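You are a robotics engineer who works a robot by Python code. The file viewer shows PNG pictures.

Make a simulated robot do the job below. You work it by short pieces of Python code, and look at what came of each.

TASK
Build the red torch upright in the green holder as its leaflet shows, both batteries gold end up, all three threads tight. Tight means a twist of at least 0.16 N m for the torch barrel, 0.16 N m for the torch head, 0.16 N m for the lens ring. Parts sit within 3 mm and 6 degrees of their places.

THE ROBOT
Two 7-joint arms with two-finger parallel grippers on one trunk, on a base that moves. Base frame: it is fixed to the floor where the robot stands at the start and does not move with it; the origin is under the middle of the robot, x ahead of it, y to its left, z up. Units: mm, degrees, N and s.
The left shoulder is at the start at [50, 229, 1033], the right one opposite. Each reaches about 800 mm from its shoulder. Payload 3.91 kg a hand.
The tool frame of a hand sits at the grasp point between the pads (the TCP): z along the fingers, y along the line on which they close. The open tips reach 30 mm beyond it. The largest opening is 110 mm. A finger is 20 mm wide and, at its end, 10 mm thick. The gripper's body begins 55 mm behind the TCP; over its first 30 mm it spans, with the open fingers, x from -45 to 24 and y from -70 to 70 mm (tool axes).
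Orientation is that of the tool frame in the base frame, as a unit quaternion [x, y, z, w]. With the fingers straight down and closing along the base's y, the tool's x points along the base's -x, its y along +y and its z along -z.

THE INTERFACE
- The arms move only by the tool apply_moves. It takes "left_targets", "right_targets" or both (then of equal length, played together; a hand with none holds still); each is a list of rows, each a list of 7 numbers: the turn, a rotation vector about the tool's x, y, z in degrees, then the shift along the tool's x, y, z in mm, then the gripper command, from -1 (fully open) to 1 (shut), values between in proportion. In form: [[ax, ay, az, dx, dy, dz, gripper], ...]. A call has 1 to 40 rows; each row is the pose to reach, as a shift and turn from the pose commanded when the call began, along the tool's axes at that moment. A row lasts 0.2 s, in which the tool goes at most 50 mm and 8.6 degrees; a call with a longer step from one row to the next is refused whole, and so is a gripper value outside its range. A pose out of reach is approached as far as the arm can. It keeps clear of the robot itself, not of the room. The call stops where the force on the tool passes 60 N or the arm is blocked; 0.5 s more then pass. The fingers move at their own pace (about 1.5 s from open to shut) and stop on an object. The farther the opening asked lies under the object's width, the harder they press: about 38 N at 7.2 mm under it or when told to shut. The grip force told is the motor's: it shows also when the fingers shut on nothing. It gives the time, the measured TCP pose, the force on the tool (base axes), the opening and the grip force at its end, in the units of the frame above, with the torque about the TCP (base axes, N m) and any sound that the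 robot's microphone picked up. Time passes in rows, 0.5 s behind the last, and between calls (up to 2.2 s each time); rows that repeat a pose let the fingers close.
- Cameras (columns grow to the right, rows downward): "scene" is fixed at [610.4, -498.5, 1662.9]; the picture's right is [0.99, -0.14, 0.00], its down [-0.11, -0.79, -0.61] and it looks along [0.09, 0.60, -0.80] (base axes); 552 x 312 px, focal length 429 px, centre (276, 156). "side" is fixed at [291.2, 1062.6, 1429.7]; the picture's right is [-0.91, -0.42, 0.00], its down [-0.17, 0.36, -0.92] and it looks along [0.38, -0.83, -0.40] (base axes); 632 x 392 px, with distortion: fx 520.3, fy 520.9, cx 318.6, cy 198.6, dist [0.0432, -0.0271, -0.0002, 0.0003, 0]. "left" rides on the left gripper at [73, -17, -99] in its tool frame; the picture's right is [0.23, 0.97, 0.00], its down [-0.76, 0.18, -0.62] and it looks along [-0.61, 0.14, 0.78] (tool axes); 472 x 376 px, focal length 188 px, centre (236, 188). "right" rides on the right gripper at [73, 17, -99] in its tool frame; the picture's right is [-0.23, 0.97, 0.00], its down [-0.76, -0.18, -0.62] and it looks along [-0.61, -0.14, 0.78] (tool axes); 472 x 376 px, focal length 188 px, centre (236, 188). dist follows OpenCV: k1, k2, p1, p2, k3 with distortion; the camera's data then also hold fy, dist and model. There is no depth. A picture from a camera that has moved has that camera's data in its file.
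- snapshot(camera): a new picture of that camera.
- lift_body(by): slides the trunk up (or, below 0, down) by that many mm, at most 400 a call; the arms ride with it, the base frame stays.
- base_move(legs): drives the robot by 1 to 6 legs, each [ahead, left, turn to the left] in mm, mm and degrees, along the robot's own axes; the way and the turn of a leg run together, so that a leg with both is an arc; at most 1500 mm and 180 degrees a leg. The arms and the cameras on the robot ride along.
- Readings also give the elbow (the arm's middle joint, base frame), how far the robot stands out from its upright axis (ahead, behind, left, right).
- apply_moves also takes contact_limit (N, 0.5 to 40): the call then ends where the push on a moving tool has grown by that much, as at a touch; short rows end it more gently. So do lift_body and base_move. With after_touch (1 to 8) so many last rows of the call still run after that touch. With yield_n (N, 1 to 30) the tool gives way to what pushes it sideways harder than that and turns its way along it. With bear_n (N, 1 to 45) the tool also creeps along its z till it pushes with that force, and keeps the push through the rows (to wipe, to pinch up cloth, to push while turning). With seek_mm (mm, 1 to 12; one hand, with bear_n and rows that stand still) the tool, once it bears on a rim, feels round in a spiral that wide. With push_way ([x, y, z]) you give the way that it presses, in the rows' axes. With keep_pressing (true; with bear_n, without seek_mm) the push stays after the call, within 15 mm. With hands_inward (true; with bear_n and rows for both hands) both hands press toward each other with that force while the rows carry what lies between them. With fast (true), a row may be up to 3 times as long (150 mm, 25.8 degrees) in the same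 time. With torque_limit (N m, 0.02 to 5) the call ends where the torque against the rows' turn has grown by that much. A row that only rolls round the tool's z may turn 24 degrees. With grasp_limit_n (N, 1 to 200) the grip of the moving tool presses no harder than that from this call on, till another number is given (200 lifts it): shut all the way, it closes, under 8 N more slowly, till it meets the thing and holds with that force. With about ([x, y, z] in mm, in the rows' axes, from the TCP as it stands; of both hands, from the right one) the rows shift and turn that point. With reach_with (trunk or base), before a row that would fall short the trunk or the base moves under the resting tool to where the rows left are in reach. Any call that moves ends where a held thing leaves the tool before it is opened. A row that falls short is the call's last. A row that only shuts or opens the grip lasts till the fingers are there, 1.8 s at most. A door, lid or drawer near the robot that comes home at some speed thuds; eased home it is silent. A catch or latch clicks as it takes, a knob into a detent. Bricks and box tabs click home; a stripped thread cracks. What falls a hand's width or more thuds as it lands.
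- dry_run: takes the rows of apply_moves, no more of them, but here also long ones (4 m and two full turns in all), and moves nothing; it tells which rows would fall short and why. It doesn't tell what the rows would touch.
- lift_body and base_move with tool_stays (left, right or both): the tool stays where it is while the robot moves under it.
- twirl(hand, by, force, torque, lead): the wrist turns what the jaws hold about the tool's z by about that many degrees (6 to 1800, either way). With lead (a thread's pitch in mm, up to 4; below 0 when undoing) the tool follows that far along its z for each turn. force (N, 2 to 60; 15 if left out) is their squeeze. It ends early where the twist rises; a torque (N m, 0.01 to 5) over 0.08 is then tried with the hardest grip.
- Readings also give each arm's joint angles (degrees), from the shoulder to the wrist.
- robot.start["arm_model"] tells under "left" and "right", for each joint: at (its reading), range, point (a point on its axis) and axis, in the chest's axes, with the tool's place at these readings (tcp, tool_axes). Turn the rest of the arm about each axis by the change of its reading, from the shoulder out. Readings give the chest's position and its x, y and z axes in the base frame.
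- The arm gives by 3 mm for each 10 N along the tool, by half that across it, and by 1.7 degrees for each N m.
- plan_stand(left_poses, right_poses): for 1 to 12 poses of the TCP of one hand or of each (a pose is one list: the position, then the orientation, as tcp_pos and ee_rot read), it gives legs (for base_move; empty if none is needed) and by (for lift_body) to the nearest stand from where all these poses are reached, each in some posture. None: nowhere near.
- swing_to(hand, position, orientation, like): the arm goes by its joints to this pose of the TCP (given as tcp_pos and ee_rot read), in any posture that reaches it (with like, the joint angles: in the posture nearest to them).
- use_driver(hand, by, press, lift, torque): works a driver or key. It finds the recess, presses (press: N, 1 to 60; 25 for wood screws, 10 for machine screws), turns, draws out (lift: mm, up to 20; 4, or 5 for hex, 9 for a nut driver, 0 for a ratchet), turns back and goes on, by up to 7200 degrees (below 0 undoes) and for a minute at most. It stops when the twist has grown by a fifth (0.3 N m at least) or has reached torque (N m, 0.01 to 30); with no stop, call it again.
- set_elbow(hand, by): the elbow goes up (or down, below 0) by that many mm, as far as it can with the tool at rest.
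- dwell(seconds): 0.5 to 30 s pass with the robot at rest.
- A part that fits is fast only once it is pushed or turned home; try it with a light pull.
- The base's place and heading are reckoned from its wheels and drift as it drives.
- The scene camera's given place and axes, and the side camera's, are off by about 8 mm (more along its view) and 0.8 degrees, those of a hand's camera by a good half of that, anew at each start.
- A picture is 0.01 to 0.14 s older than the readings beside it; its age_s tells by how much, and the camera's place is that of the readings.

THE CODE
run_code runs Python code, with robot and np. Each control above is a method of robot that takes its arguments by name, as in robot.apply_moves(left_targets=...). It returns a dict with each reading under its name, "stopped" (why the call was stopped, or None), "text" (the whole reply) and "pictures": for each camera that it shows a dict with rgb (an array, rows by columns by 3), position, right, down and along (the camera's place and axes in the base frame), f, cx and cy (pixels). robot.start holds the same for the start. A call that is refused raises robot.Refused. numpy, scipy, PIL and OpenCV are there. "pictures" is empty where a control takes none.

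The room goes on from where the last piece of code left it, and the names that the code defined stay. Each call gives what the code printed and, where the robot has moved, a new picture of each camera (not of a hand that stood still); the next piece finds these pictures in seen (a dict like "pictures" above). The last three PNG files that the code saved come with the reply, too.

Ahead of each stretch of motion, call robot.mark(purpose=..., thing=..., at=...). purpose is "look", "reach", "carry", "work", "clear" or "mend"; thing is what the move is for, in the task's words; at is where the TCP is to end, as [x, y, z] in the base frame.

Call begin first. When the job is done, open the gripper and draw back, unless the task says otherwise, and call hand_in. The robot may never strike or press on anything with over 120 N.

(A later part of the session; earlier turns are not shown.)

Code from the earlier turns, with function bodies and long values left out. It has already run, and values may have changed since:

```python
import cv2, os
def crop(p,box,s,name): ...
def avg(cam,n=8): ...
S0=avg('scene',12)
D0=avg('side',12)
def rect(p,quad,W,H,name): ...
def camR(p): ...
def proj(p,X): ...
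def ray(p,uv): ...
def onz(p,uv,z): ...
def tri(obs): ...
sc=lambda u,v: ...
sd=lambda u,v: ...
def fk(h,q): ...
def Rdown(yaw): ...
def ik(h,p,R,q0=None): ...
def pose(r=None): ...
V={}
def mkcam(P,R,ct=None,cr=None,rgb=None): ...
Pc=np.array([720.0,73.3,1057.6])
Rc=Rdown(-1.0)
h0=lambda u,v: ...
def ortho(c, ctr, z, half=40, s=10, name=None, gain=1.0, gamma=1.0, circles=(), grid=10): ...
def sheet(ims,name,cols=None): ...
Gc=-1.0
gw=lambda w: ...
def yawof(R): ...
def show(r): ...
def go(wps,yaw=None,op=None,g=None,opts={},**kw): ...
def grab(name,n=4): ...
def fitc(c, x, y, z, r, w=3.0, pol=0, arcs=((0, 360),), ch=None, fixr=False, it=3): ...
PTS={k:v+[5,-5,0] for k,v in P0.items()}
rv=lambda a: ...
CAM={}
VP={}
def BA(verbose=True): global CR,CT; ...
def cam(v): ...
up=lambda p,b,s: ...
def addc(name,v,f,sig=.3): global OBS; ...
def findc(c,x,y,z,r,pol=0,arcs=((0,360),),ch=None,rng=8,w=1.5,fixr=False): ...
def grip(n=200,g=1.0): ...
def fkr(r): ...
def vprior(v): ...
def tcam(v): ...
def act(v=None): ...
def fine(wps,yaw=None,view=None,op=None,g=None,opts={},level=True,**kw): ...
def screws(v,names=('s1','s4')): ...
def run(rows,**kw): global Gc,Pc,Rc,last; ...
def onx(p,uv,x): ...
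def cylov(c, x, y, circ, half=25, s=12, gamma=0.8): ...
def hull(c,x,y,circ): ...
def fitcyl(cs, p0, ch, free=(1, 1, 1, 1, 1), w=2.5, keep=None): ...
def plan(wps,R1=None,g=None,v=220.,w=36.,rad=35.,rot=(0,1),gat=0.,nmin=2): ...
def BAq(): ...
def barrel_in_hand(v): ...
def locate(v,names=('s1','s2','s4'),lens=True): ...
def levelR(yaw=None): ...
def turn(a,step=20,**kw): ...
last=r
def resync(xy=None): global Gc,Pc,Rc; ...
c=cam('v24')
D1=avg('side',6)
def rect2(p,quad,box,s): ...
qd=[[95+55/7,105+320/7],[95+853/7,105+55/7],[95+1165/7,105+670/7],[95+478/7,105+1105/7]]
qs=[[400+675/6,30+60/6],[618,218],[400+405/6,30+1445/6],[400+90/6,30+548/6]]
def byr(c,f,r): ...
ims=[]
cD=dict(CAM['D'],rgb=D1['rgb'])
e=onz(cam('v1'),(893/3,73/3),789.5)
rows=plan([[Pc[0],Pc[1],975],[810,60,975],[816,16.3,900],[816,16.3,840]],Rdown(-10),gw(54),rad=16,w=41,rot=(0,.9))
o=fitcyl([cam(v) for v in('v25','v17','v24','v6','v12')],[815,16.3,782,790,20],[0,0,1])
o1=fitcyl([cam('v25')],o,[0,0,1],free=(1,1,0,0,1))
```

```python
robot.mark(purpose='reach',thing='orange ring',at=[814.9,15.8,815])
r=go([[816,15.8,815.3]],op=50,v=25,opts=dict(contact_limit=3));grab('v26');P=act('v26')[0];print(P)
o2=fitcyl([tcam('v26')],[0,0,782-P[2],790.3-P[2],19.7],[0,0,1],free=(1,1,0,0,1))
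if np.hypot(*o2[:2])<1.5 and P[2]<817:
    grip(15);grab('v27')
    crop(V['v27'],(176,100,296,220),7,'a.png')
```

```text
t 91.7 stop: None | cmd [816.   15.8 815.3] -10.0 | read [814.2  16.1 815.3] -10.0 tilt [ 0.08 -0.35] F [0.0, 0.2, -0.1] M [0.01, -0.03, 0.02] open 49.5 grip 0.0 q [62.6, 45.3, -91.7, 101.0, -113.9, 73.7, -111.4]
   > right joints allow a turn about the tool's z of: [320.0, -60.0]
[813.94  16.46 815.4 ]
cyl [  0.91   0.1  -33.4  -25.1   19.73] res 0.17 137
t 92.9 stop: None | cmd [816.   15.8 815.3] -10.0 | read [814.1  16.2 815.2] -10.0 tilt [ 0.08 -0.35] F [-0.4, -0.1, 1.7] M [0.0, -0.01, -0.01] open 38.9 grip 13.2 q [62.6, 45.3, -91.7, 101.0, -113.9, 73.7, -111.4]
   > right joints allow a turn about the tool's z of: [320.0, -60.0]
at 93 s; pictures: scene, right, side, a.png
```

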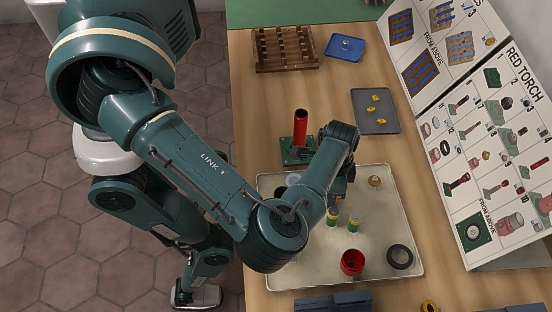

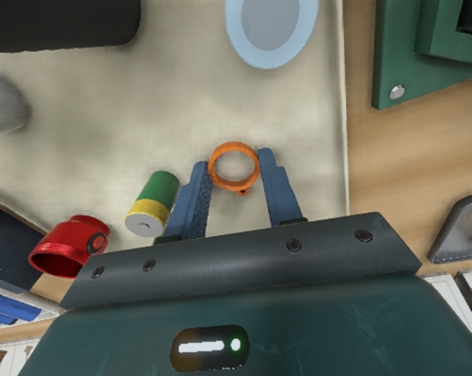

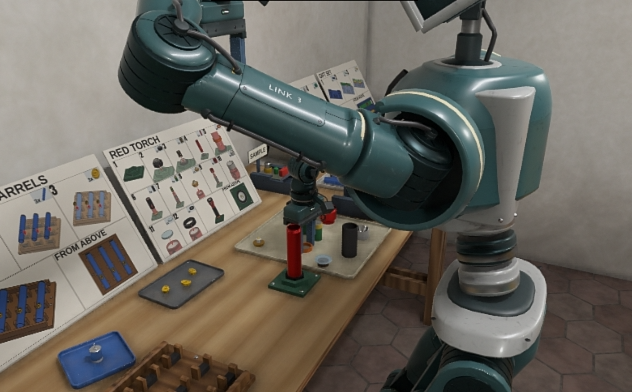

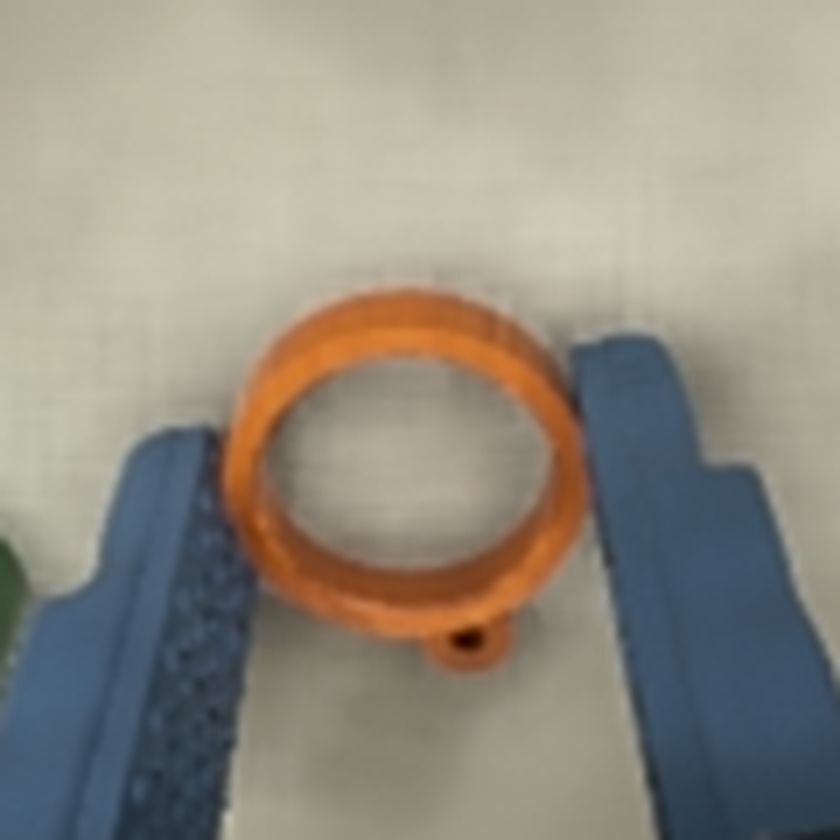

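```python
def ring_in_hand(v): 
    t=tcam(v);a=findc(t,.9,0,-25.1,19.6,pol=-1,ch=[1,0,-1],arcs=((-100,-15),(25,60)),rng=3,fixr=True);b=findc(t,.9,0,-25.1,16.5,pol=0,arcs=((100,240),),rng=2,fixr=True);print('ring',a,b)
ring_in_hand('v27')
robot.mark(purpose='carry',thing='orange ring',at=[767,164,875])
go([[Pc[0],Pc[1],900],[790,100,985],[768,164.2,985],[768,164.2,964]],yaw=-7,rad=35);grab('v28');locate('v28',('s1','s4'));ring_in_hand('v28')
S1=avg('scene',4);D1=avg('side',4)
P=VP['v28'][0]
sheet([up(V['v28'],(176,90,296,210),7),ortho(tcam('v28'),(0,0),922.7-P[2],35,12,gamma=.6)],'a.png')
```

```text
ring [  2.34  -0.59 -25.1   19.6    0.16   1.  ] [  1.16  -0.45 -25.1   16.5    0.11   1.  ]
t 95.2 stop: None | cmd [768.  164.2 964. ] -7.0 | read [766.3 163.4 964.4] -6.9 tilt [-0.01 -0.23] F [0.8, -0.6, 0.1] M [0.02, -0.02, -0.02] open 38.9 grip 13.3 q [77.0, 26.8, -86.0, 113.8, -101.4, 93.3, -87.7]
   > right joints allow a turn about the tool's z of: [260.0, -80.0]
v28 hand at [767.29 162.43 964.2 ] E [-0.71 -1.77  0.2 ] tilt [ 0.02 -0.34] res px 0.15
ring [  2.24  -0.34 -25.1   19.6    0.22   1.  ] [  1.52  -0.61 -25.1   16.5    0.08   0.97]
at 95 s; pictures: scene, right, side, a.png
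```

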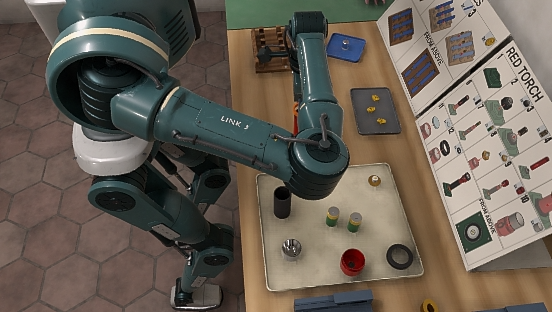

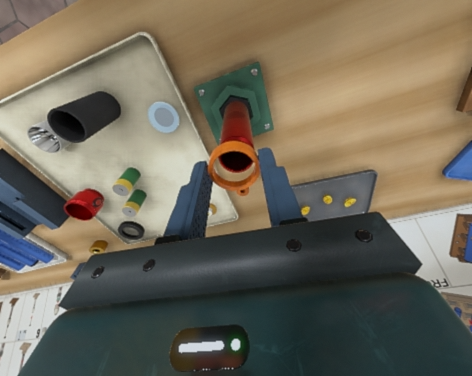

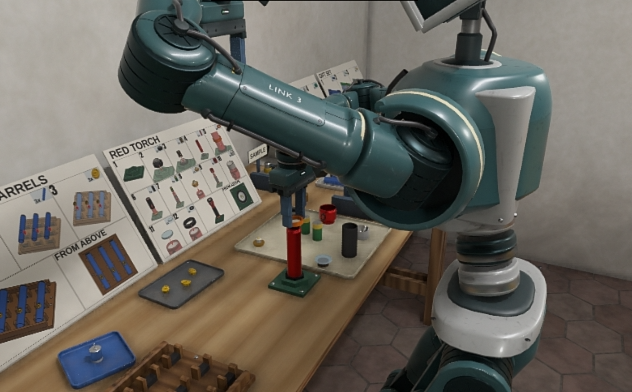

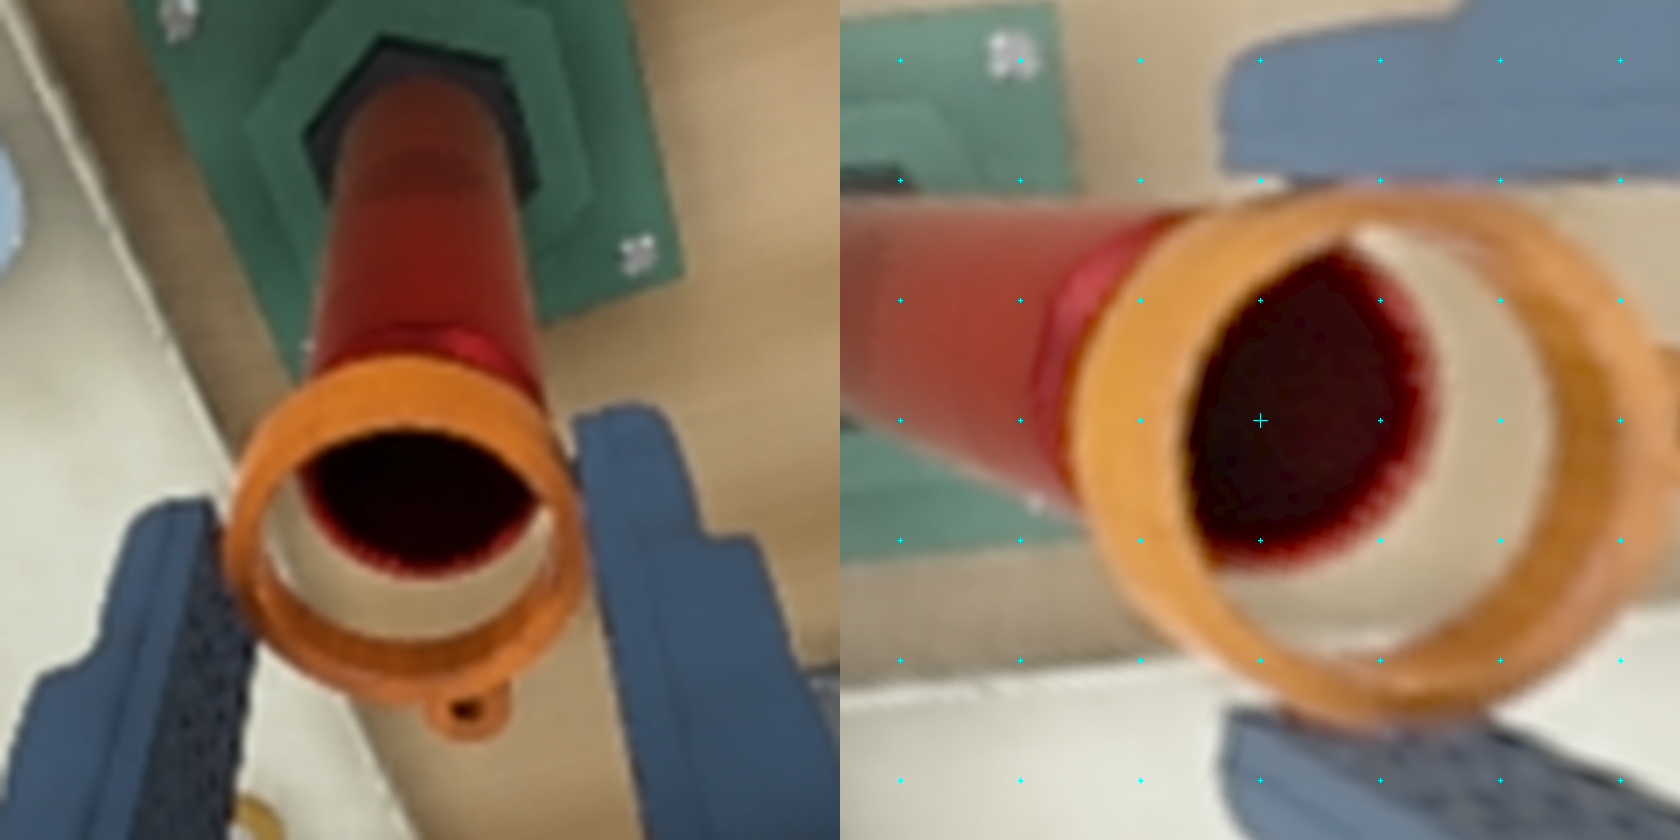

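```python
t=tcam('v28');zt=922.7-VP['v28'][0][2]
bt=findc(t,0,2.3,zt,15,pol=1,ch=[0,1,0],arcs=((-100,55),),rng=2);print('barrel top',bt)
print('barrel body',fitcyl([t],[0,2.3,804.3-964.2,zt-8,16],[-1,1,0],free=(1,1,0,0,0),keep=lambda E:E[:,1]<141))
for v in('v26','v27','v28'):
    t=tcam(v);print(v)
    print(' near outer bottom',findc(t,.9,0,-33.4,19.7,pol=0,arcs=((135,215),),rng=2,fixr=True,w=1)[:2],
     'near inner top',findc(t,.9,0,-25.1,16.5,pol=0,arcs=((100,240),),rng=2,fixr=True)[:2],
     'far inner bottom',findc(t,.9,0,-33.4,16.5,pol=-1,ch=[0,0,1],arcs=((-80,50),),rng=2,fixr=True)[:2],
     'far outer top',findc(t,.9,0,-25.1,19.7,pol=1,ch=[0,0,1],arcs=((-60,-15),(25,60)),rng=2,fixr=True)[:2])
```

```text
barrel top [  0.25   2.06 -41.5   14.85   0.08   1.  ]
cyl [   0.32    2.46 -159.9   -49.5    16.  ] res 0.23 91
barrel body [   0.32    2.46 -159.9   -49.5    16.  ]
v26
 near outer bottom [ 0.79 -0.02] near inner top [ 0.8  -0.25] far inner bottom [ 1.59 -0.16] far outer top [1.26 0.21]
v27
 near outer bottom [ 1.07 -0.29] near inner top [ 1.16 -0.45] far inner bottom [ 1.91 -0.39] far outer top [ 1.8 -0.2]
v28
 near outer bottom [ 0.7  -0.32] near inner top [ 1.52 -0.61] far inner bottom [ 1.96 -0.39] far outer top [ 2.11 -0.34]
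at 95 s; pictures: none, as the robot has not moved
```

```python
go([[767.5,164.7,958]],v=20);grab('v29');P,R=locate('v29',('s1','s4'))
bt=findc(tcam('v29'),1.4,-.3,922.7-P[2],14.9,pol=1,ch=[0,1,0],arcs=((-100,55),),rng=2,fixr=True);print('barrel top',bt)
d=Rc@Rdown(0).T@np.r_[bt[:2]-[1.4,-.35],0];print(d)
if np.linalg.norm(d)<1.3:
    r=go([Pc+d+[0,0,-1.5],Pc+d+[0,0,-25]],v=14,rad=.5,opts=dict(contact_limit=3));grab('v30');locate('v30',('s1','s4'))
    crop(V['v30'],(176,90,296,210),7,'a.png')
```

```text
t 96.0 stop: None | cmd [767.5 164.7 958. ] -7.0 | read [765.9 164.7 957.2] -6.9 tilt [ 0.09 -0.35] F [0.9, 0.0, 0.0] M [0.01, 0.01, 0.03] open 38.9 grip 12.9 q [76.4, 26.5, -86.5, 113.7, -102.3, 92.8, -87.6]
   > right joints allow a turn about the tool's z of: [260.0, -80.0]
v29 hand at [766.2  164.17 957.9 ] E [-1.3  -0.53 -0.1 ] tilt [ 0.08 -0.38] res px 0.24
barrel top [  1.28   0.51 -35.2   14.9    0.08   1.  ]
[-0.02  0.87  0.  ]
t 97.2 stop: stopped in row 4 (right hand): the force on the tool changed by as much as was asked; the commanded pose now lies on the row's line, as far along as the tool got | cmd [767.48 165.57 956.06] -7.0 | read [765.2 165.6 956.6] -6.9 tilt [ 0.21 -0.36] F [0.3, -0.2, -0.3] M [-0.03, -0.01, -0.02] open 38.9 grip 13.3 q [76.1, 26.2, -86.9, 113.6, -102.7, 92.5, -87.3]
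   > right joints allow a turn about the tool's z of: [260.0, -80.0]
   > stopped in row 4 (right hand): the force on the tool changed by as much as was asked; the commanded pose now lies on the row's line, as far along as the tool got
v30 hand at [765.15 166.28 955.3 ] E [-2.34  0.71 -0.75] tilt [ 0.11 -0.4 ] res px 0.24
at 97 s; pictures: scene, right, side, a.png
```

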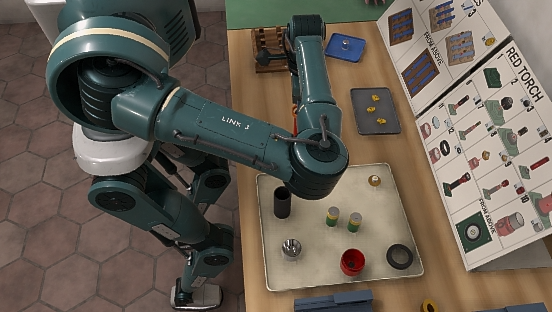

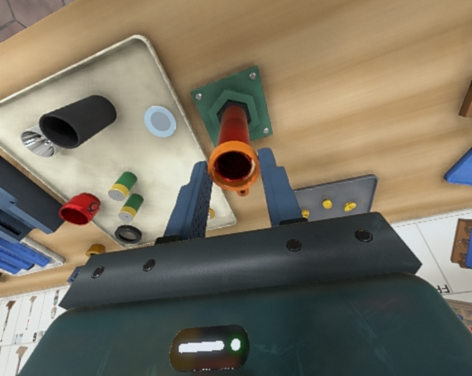

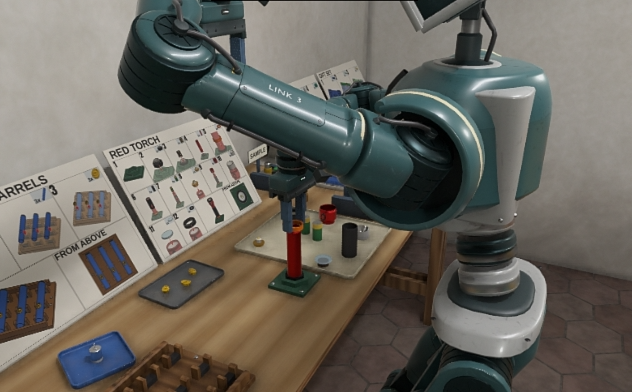

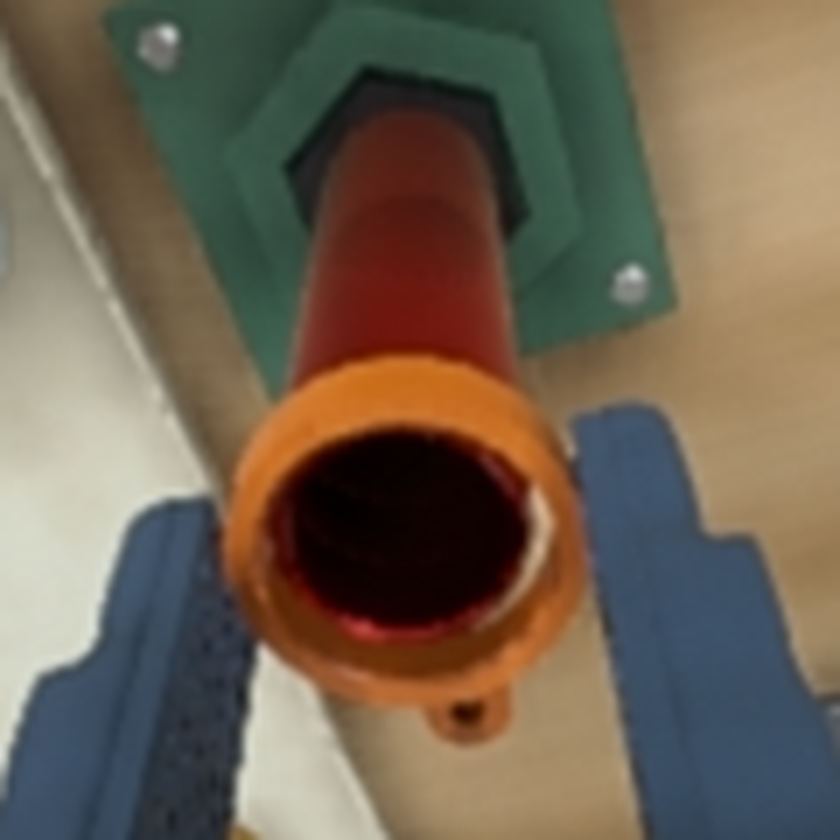

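```python
print(findc(tcam('v30'),2,-1.5,922.7-955.8,13.5,pol=1,ch=[1,0,0],arcs=((-110,80),),rng=2,fixr=True))
def rowsto(pts,g=None): return [list(map(float,np.r_[0,0,0,Rc.T@(np.array(p)-Pc),Gc if g is None else g])) for p in pts]
x,y=768.0,164.5
r=run(rowsto([[x,y,956.5],[x,y,956.2],[x,y,955.7]]+[[x,y,z] for z in np.arange(954.5,934,-2)]),contact_limit=3);grab('v31');locate('v31',('s1','s4'))
crop(V['v31'],(176,90,296,210),7,'a.png')
```

```text
[  2.61  -0.88 -33.1   13.5    0.19   0.85]
t 100.4 stop: None | cmd [768.  164.5 934.5] -7.0 | read [766.9 164.9 934.4] -6.8 tilt [-0.03 -0.46] F [1.0, -0.2, 0.7] M [-0.02, 0.02, 0.0] open 38.9 grip 13.2 q [74.2, 26.4, -88.6, 112.6, -105.3, 90.6, -88.1]
   > right joints allow a turn about the tool's z of: [270.0, -80.0]
v31 hand at [766.   164.99 934.25] E [-2.    0.49 -0.25] tilt [ 0.02 -0.43] res px 0.23
at 100 s; pictures: scene, right, side, a.png
```

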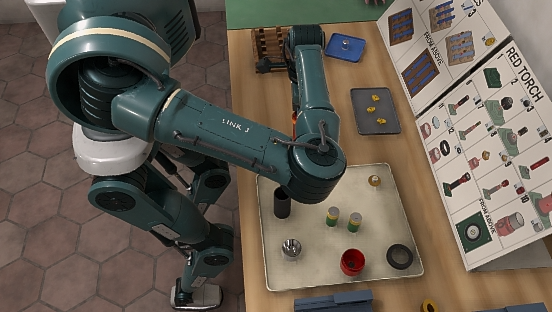

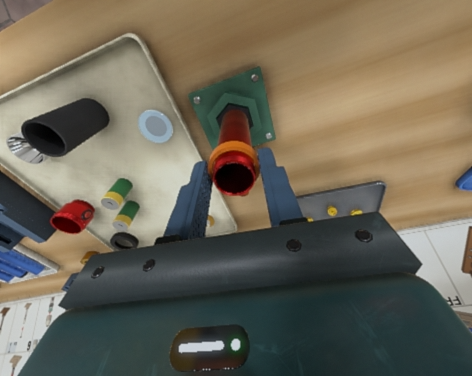

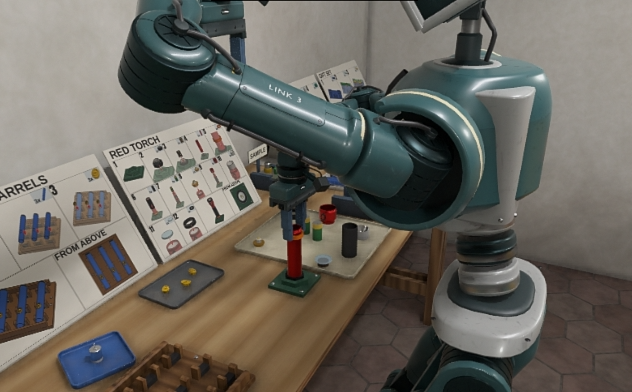

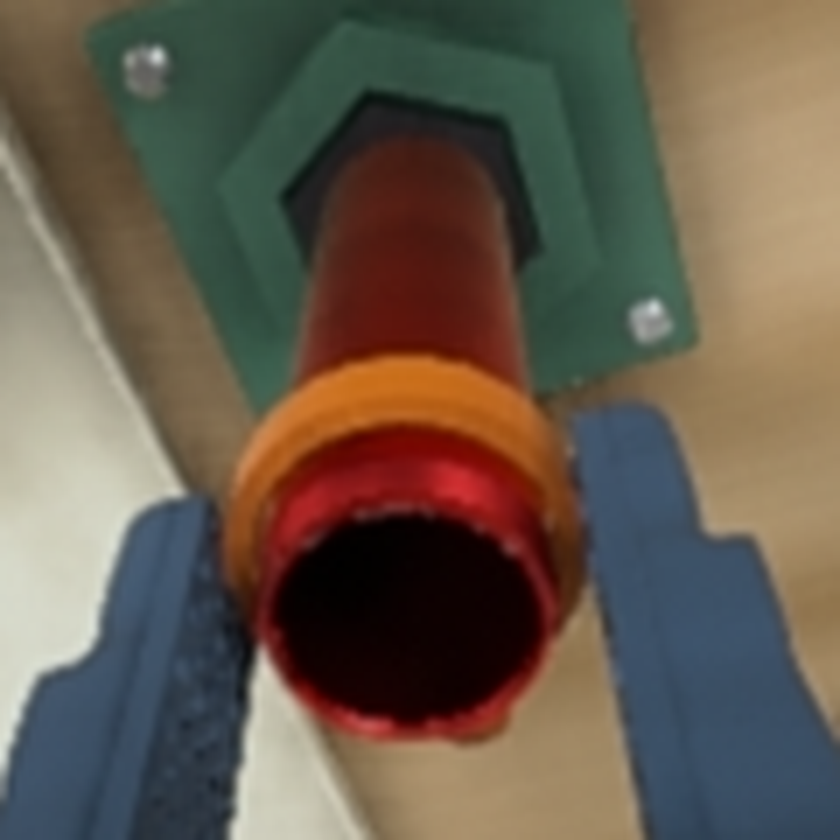

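```python
r=go([[768.0,164.3,875]],v=25,opts=dict(contact_limit=4));grab('v32')
if not r['stopped'] or act()[0][2]<885:
    robot.mark(purpose='clear',thing='orange ring',at=[767,164.5,875])
    run([[0,0,0,0,0,0,gw(56)]]);grab('v33');locate('v33',('s1','s4'))
D1=avg('side',4);S1=avg('scene',4)
sheet([up(V[list(V)[-1]],(166,80,306,240),5),up(D1,(270,235,320,300),12)],'a.png')
```

```text
t 103.3 stop: None | cmd [768.  164.3 875. ] -7.0 | read [766.7 163.6 873.1] -6.9 tilt [-0.02 -0.34] F [0.0, 0.0, 0.0] M [-0.01, -0.02, -0.01] open 38.9 grip 12.8 q [68.8, 26.0, -93.3, 108.5, -112.2, 84.7, -89.9]
   > right joints allow a turn about the tool's z of: [280.0, -80.0]
t 104.1 stop: None | cmd [768.  164.3 875. ] -7.0 | read [766.6 163.6 873. ] -6.9 tilt [-0.02 -0.34] F [-0.2, 0.0, 0.0] M [-0.02, 0.0, 0.0] open 56.1 grip 0.0 q [68.8, 26.0, -93.3, 108.5, -112.2, 84.7, -89.9]
   > right joints allow a turn about the tool's z of: [280.0, -80.0]
v33 hand at [766.24 163.22 873.52] E [-1.76 -1.08 -1.48] tilt [ 0.01 -0.38] res px 0.27
at 104 s; pictures: scene, right, side, a.png
```

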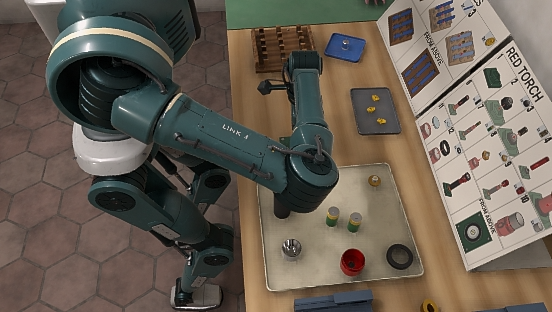

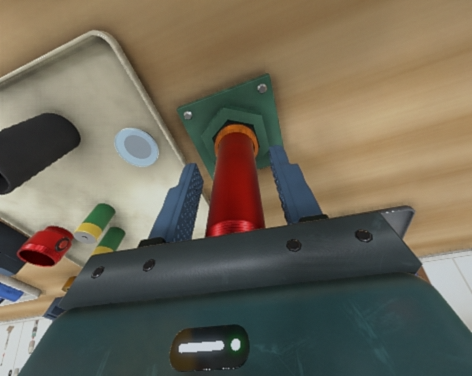

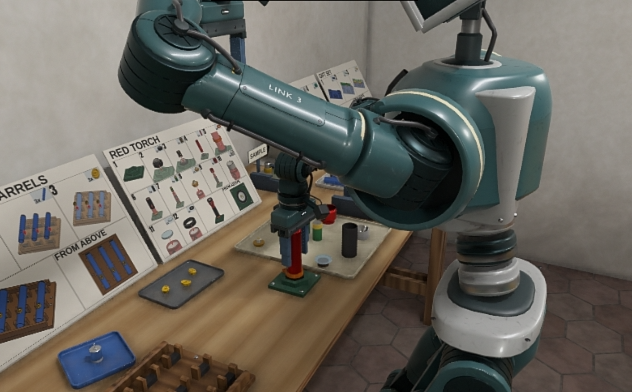

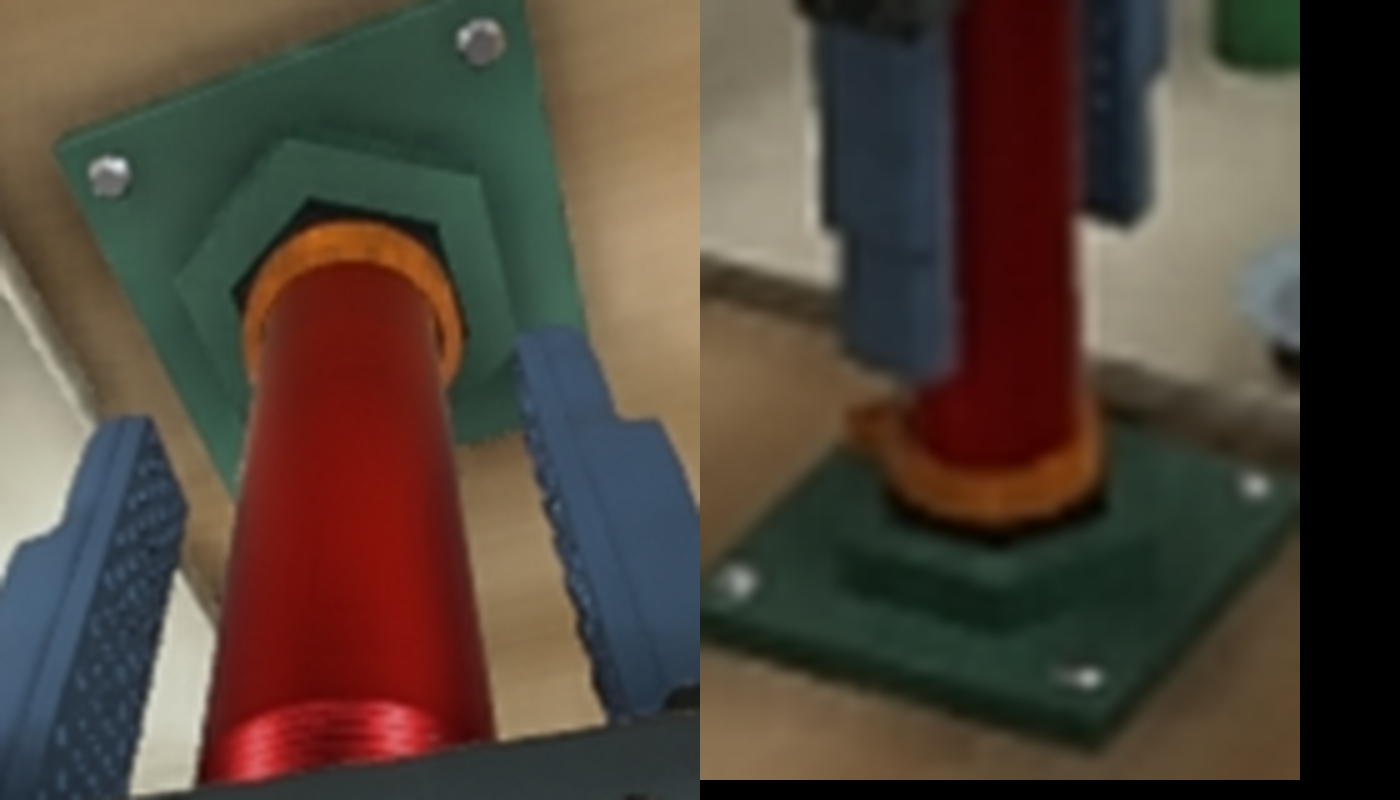

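```python
robot.mark(purpose='reach',thing='black grip sleeve',at=[702,-6,903])
go([[768,164.3,975],[703,-5.8,965],[703,-5.8,903]],yaw=-7,op=58,rad=18);grab('v34');print(act('v34')[0])
c=cam('v34')
slv=fitcyl([cam(v) for v in('v34','v28','v31','v0','S','D')],[702,-6,782,861,19.5],[.3,.6,.1])
s1_=fitcyl([c],slv,[.3,.6,.1],free=(1,1,0,0,1))
ortho(c,s1_[:2],slv[3],40,10,'a.png',gamma=.45);
```

```text
t 106.6 stop: None | cmd [703.   -5.8 903. ] -7.0 | read [699.3  -5.5 902.1] -6.9 tilt [-0.02 -0.34] F [-0.2, 0.5, 0.5] M [0.01, -0.02, 0.02] open 59.1 grip 0.1 q [66.0, 63.3, -90.2, 133.5, -113.0, 82.3, -102.2]
   > right joints allow a turn about the tool's z of: [280.0, -70.0]
[700.35  -4.55 902.21]
cyl [701.63  -5.66 783.22 861.39  19.05] res 0.15 870
cyl [701.55  -5.63 783.22 861.39  19.11] res 0.08 186
at 107 s; pictures: scene, right, side, a.png
```

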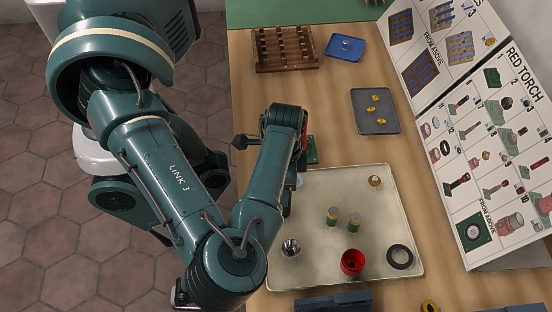

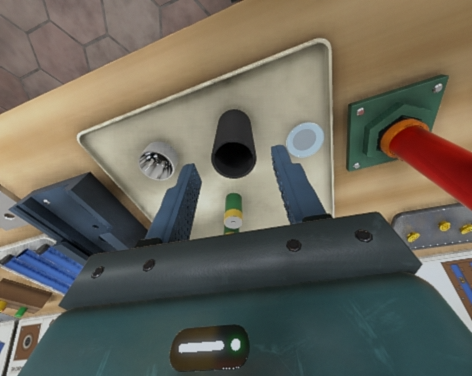

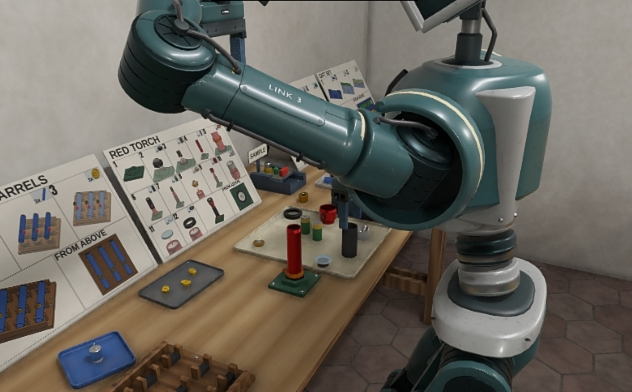

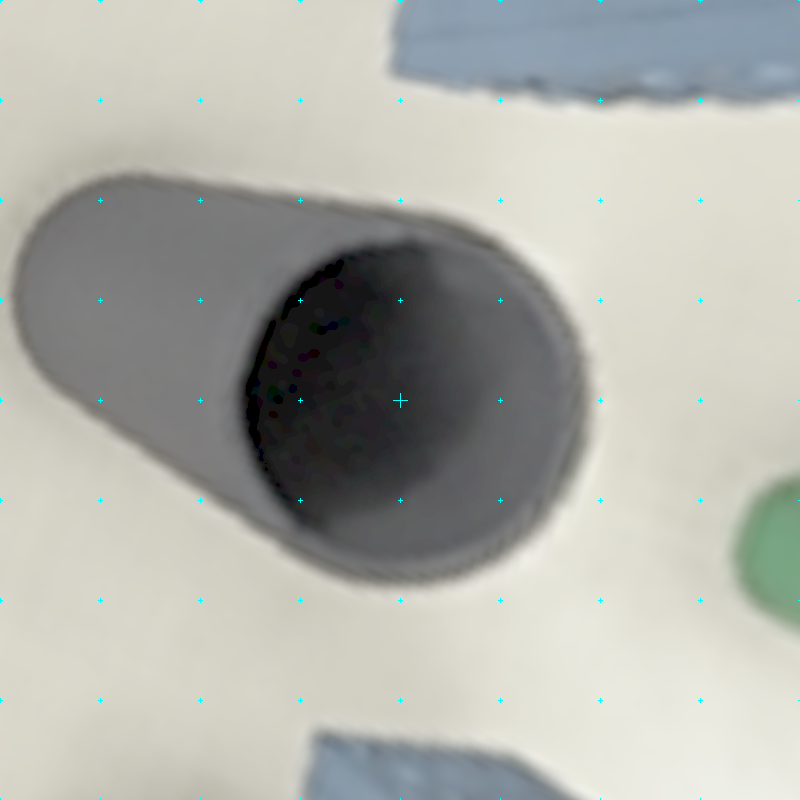

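```python
robot.mark(purpose='reach',thing='black grip sleeve',at=[701.6,-5.6,851])
r=go([[703.2,-5.6,851]],op=54,v=70);grab('v35');P=act('v35')[0];print(P)
o2=fitcyl([tcam('v35')],[0,0,782.3-P[2],862.3-P[2],19.3],[.3,.6,.1],free=(1,1,0,0,1))
if np.hypot(*o2[:2])<2 and abs(r['right_force'][2])<3:
    grip(20);grab('v36')
    crop(V['v36'],(166,90,306,230),6,'a.png')
```

```text
t 108.3 stop: None | cmd [703.2  -5.6 851. ] -7.0 | read [701.2  -6.1 850. ] -6.9 tilt [-0.02 -0.34] F [0.8, -0.1, 1.0] M [0.0, 0.03, 0.02] open 54.9 grip 0.1 q [60.1, 61.0, -93.6, 128.0, -120.6, 76.6, -102.9]
   > right joints allow a turn about the tool's z of: [310.0, -70.0]
[701.37  -5.5  850.54]
cyl [ -0.47   0.02 -68.24  11.76  18.9 ] res 0.23 244
t 109.5 stop: None | cmd [703.2  -5.6 851. ] -7.0 | read [701.2  -5.6 850. ] -6.9 tilt [-0.02 -0.34] F [0.8, 0.0, -0.4] M [0.02, 0.0, 0.04] open 38.2 grip 17.9 q [60.1, 60.9, -93.6, 128.0, -120.6, 76.7, -102.8]
   > right joints allow a turn about the tool's z of: [310.0, -70.0]
at 110 s; pictures: scene, right, side, a.png
```

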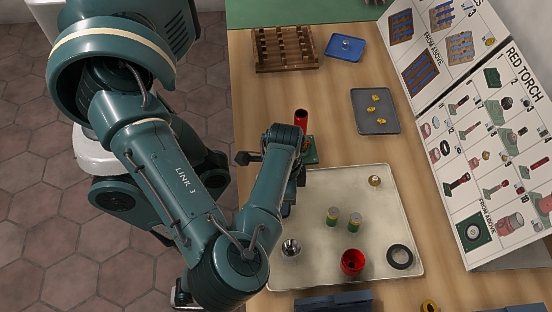

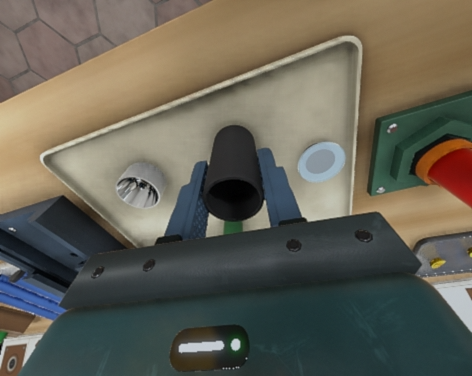

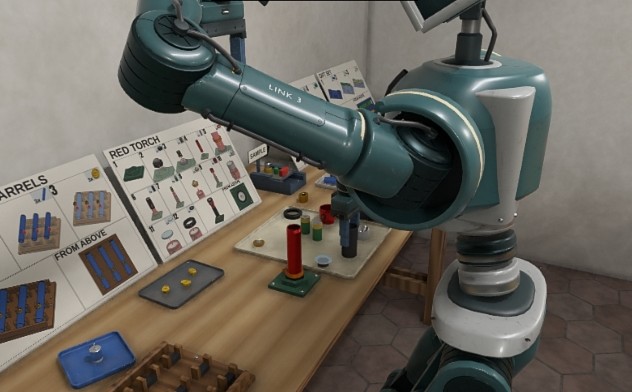

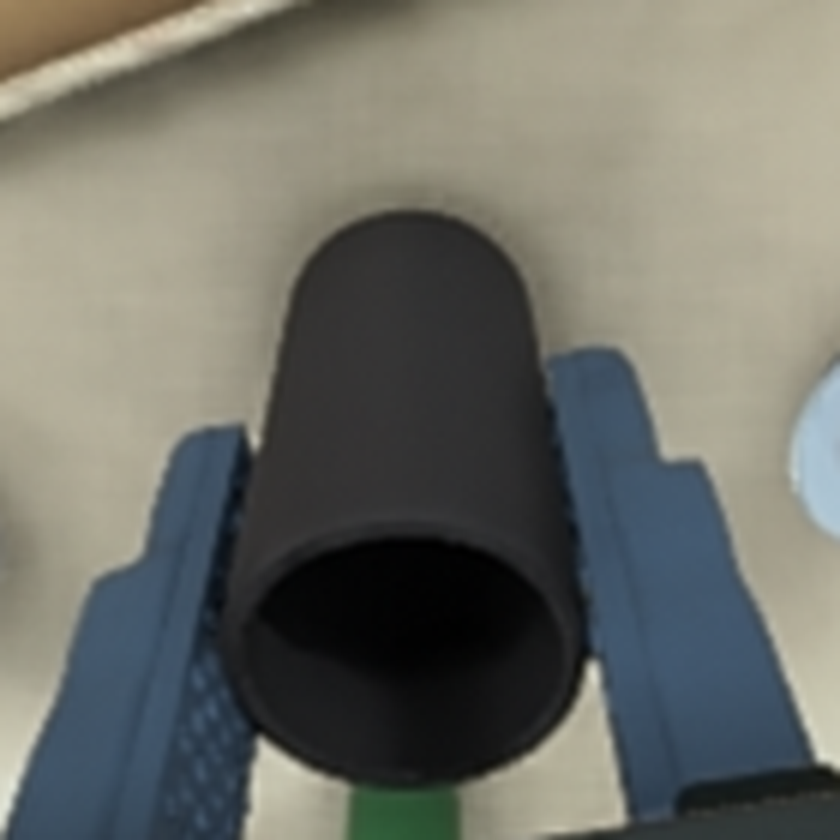

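```python
def sleeve_foot(v,ch=[.3,.6,.1]): return findc(tcam(v),0,0,-68.2,19.2,pol=1,ch=ch,arcs=((100,240),),rng=3,fixr=True)
print(sleeve_foot('v36'))
robot.mark(purpose='carry',thing='black grip sleeve',at=[767.6,164.6,881])
go([[Pc[0],Pc[1],960],[745,105,1020],[769,164.7,1020],[769,164.7,998]],rad=35);grab('v37');P,R=locate('v37',('s1','s4'))
print(sleeve_foot('v37',[1,0,0]))
D1=avg('side',4)
sheet([up(V['v37'],(196,80,276,160),10),up(D1,(265,190,325,260),11)],'a.png')
```

```text
[  0.64  -0.09 -68.2   19.2    0.04   1.  ]
t 112.1 stop: None | cmd [769.  164.7 998. ] -7.0 | read [767.2 165.8 996.3] -6.9 tilt [-0.02 -0.34] F [0.0, -0.3, 0.5] M [0.02, -0.01, -0.01] open 38.2 grip 18.0 q [80.1, 26.4, -83.4, 114.4, -97.2, 96.0, -86.9]
   > right joints allow a turn about the tool's z of: [260.0, -80.0]
v37 hand at [767.98 163.93 995.81] E [-1.02 -0.77 -2.19] tilt [ 0.02 -0.4 ] res px 0.18
[  0.84  -0.27 -68.2   19.2    0.26   0.97]
at 112 s; pictures: scene, right, side, a.png
```

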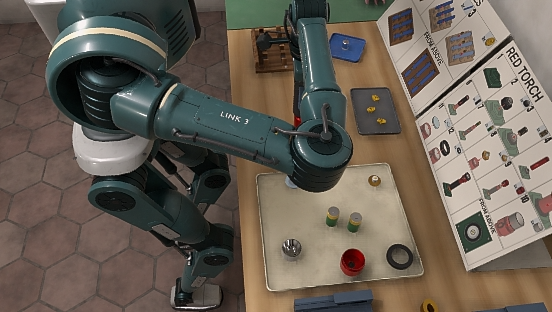

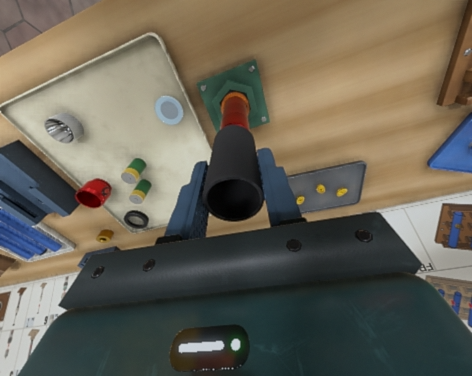

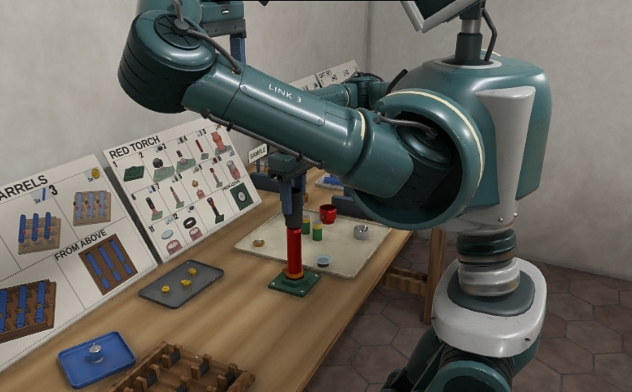

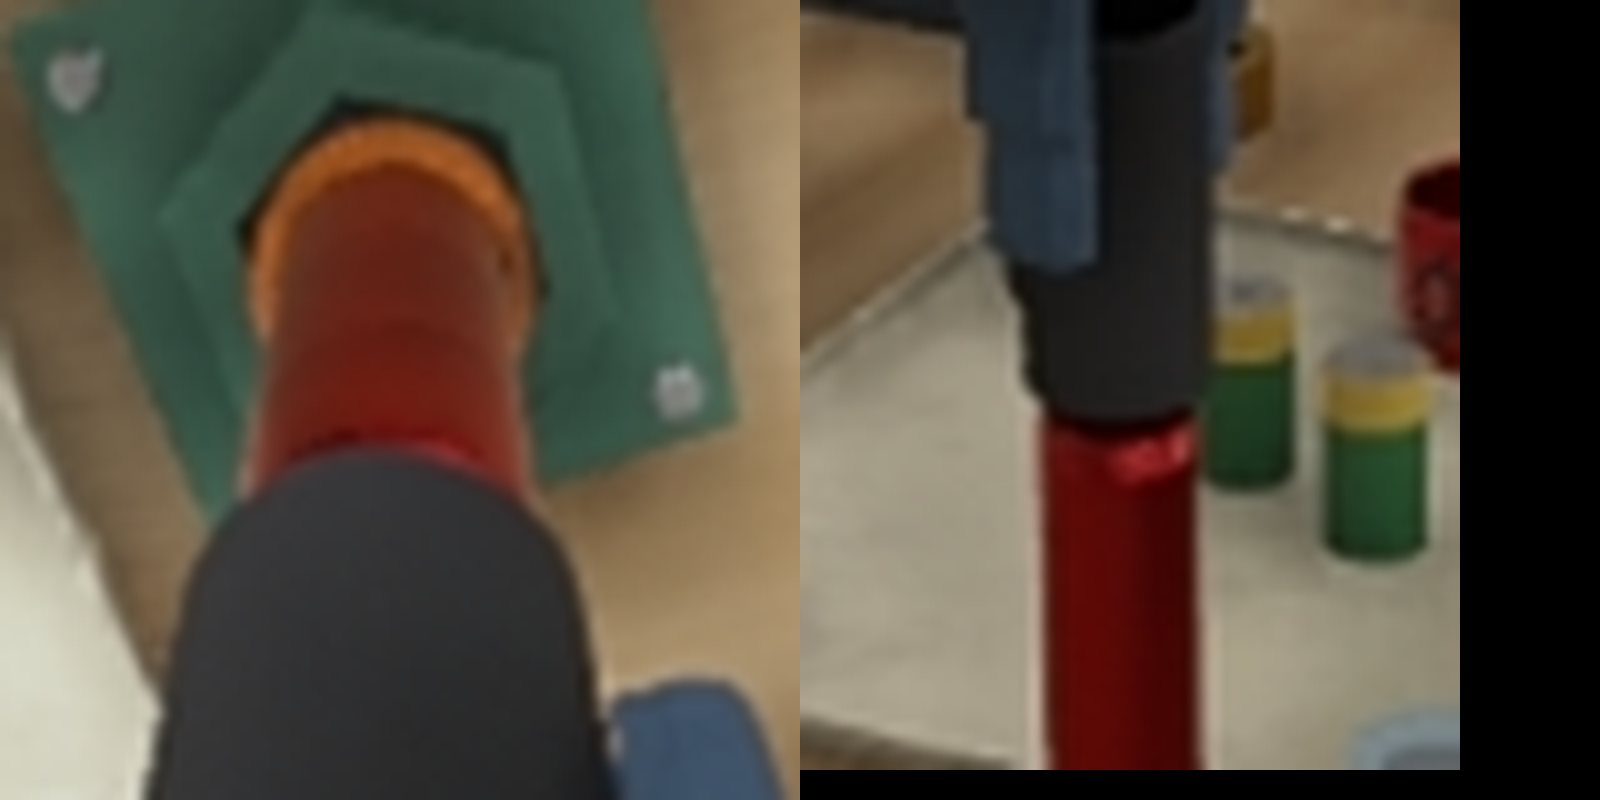

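```python
x,y=768.6,164.7
zs=list(np.arange(996.5,976,-2))+list(np.arange(972,890,-5))+list(np.arange(888,876,-2))
print(len(zs))
r=run(rowsto([[x,y,z] for z in zs]),contact_limit=4);grab('v38');locate('v38',('s1','s4'))
D1=avg('side',4)
sheet([up(V['v38'],(166,80,306,240),5),up(D1,(260,200,330,300),8)],'a.png')
```

```text
34
t 119.5 stop: stopped in row 34 (right hand): the force on the tool changed by as much as was asked; the commanded pose now lies on the row's line, as far along as the tool got | cmd [768.6  164.7  881.33] -7.0 | read [767.9 164.2 881.2] -6.9 tilt [ 0.09 -0.35] F [1.5, -0.6, 0.7] M [-0.06, -0.06, 0.01] open 38.2 grip 17.4 q [69.6, 25.8, -93.0, 108.9, -111.5, 85.4, -89.6]
   > right joints allow a turn about the tool's z of: [280.0, -80.0]
   > stopped in row 34 (right hand): the force on the tool changed by as much as was asked; the commanded pose now lies on the row's line, as far along as the tool got
v38 hand at [766.85 164.79 881.05] E [-1.75  0.09 -0.29] tilt [ 0.16 -0.42] res px 0.42
at 120 s; pictures: scene, right, side, a.png
```

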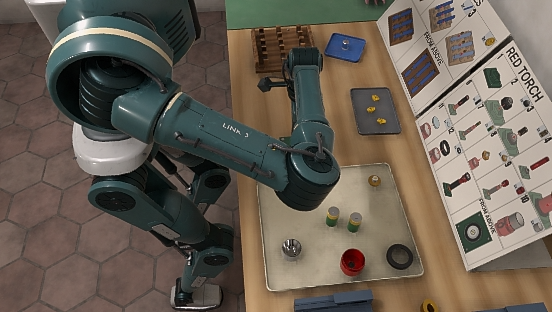

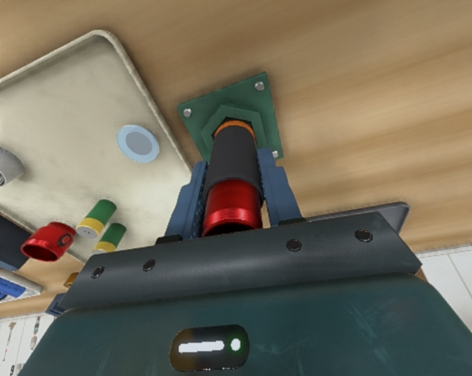

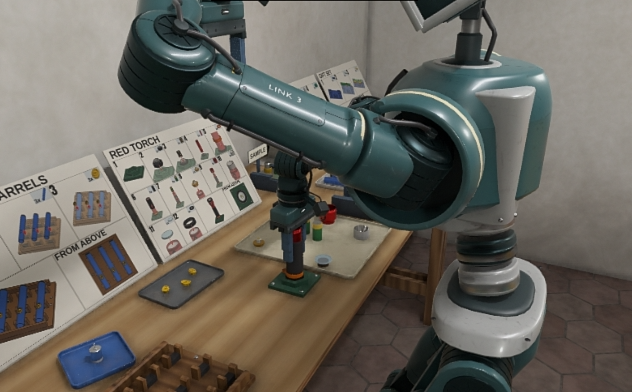

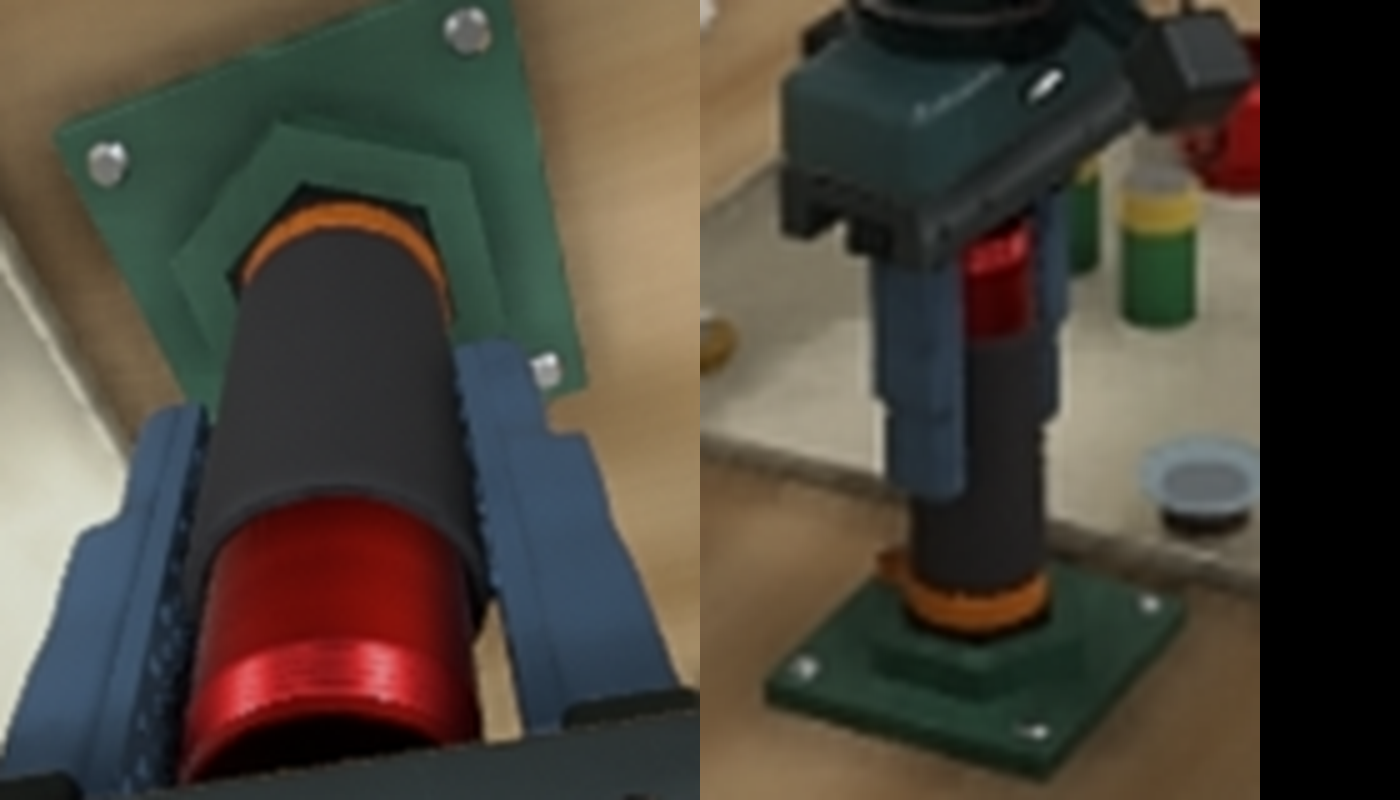

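```python
robot.mark(purpose='clear',thing='black grip sleeve',at=[767,164.7,881])
run([[0,0,0,0,0,0,gw(54)]])
robot.mark(purpose='reach',thing='first battery',at=[808.6,-46,872])
go([[768.6,164.7,978],[795,40,965],[810,-46,910],[810,-46,872]],rad=18);grab('v39');print(act('v39')[0])
c=cam('v39')
b1=fitcyl([cam(v) for v in('v39','v26','v33','v34','v12','v9')],[808.6,-46,782,830,12.7],[0,0,1])
f=findc(c,808.6,-46,830.5,11.9,pol=1,ch=[.5,.5,-1]);print(f)
sheet([cylov(c,b1[0],b1[1],[(b1[2],b1[4]),(b1[3],b1[4])],30,12),cylov(cam('v26'),b1[0],b1[1],[(b1[2],b1[4]),(b1[3],b1[4])],45,8)],'a.png')
```

```text
t 120.2 stop: None | cmd [768.6  164.7  881.33] -7.0 | read [765.  165.5 881.3] -6.8 tilt [ 0.2  -0.47] F [0.1, 0.0, 0.0] M [0.0, 0.01, 0.0] open 54.0 grip 0.1 q [69.5, 25.8, -93.0, 109.1, -111.6, 85.4, -89.4]
   > right joints allow a turn about the tool's z of: [280.0, -80.0]
t 122.7 stop: None | cmd [810. -46. 872.] -7.0 | read [809.2 -46.2 872.6] -7.0 tilt [ 0.2  -0.47] F [-0.6, 0.3, 0.3] M [0.0, 0.0, -0.01] open 54.0 grip 0.1 q [67.0, 57.6, -88.3, 107.9, -107.9, 77.3, -121.9]
   > right joints allow a turn about the tool's z of: [300.0, -50.0]
[809.43 -46.85 872.28]
cyl [807.94 -45.96 782.04 830.55  12.41] res 0.15 630
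[807.89 -45.67 830.5   11.67   0.12   1.  ]
at 123 s; pictures: scene, right, side, a.png
```

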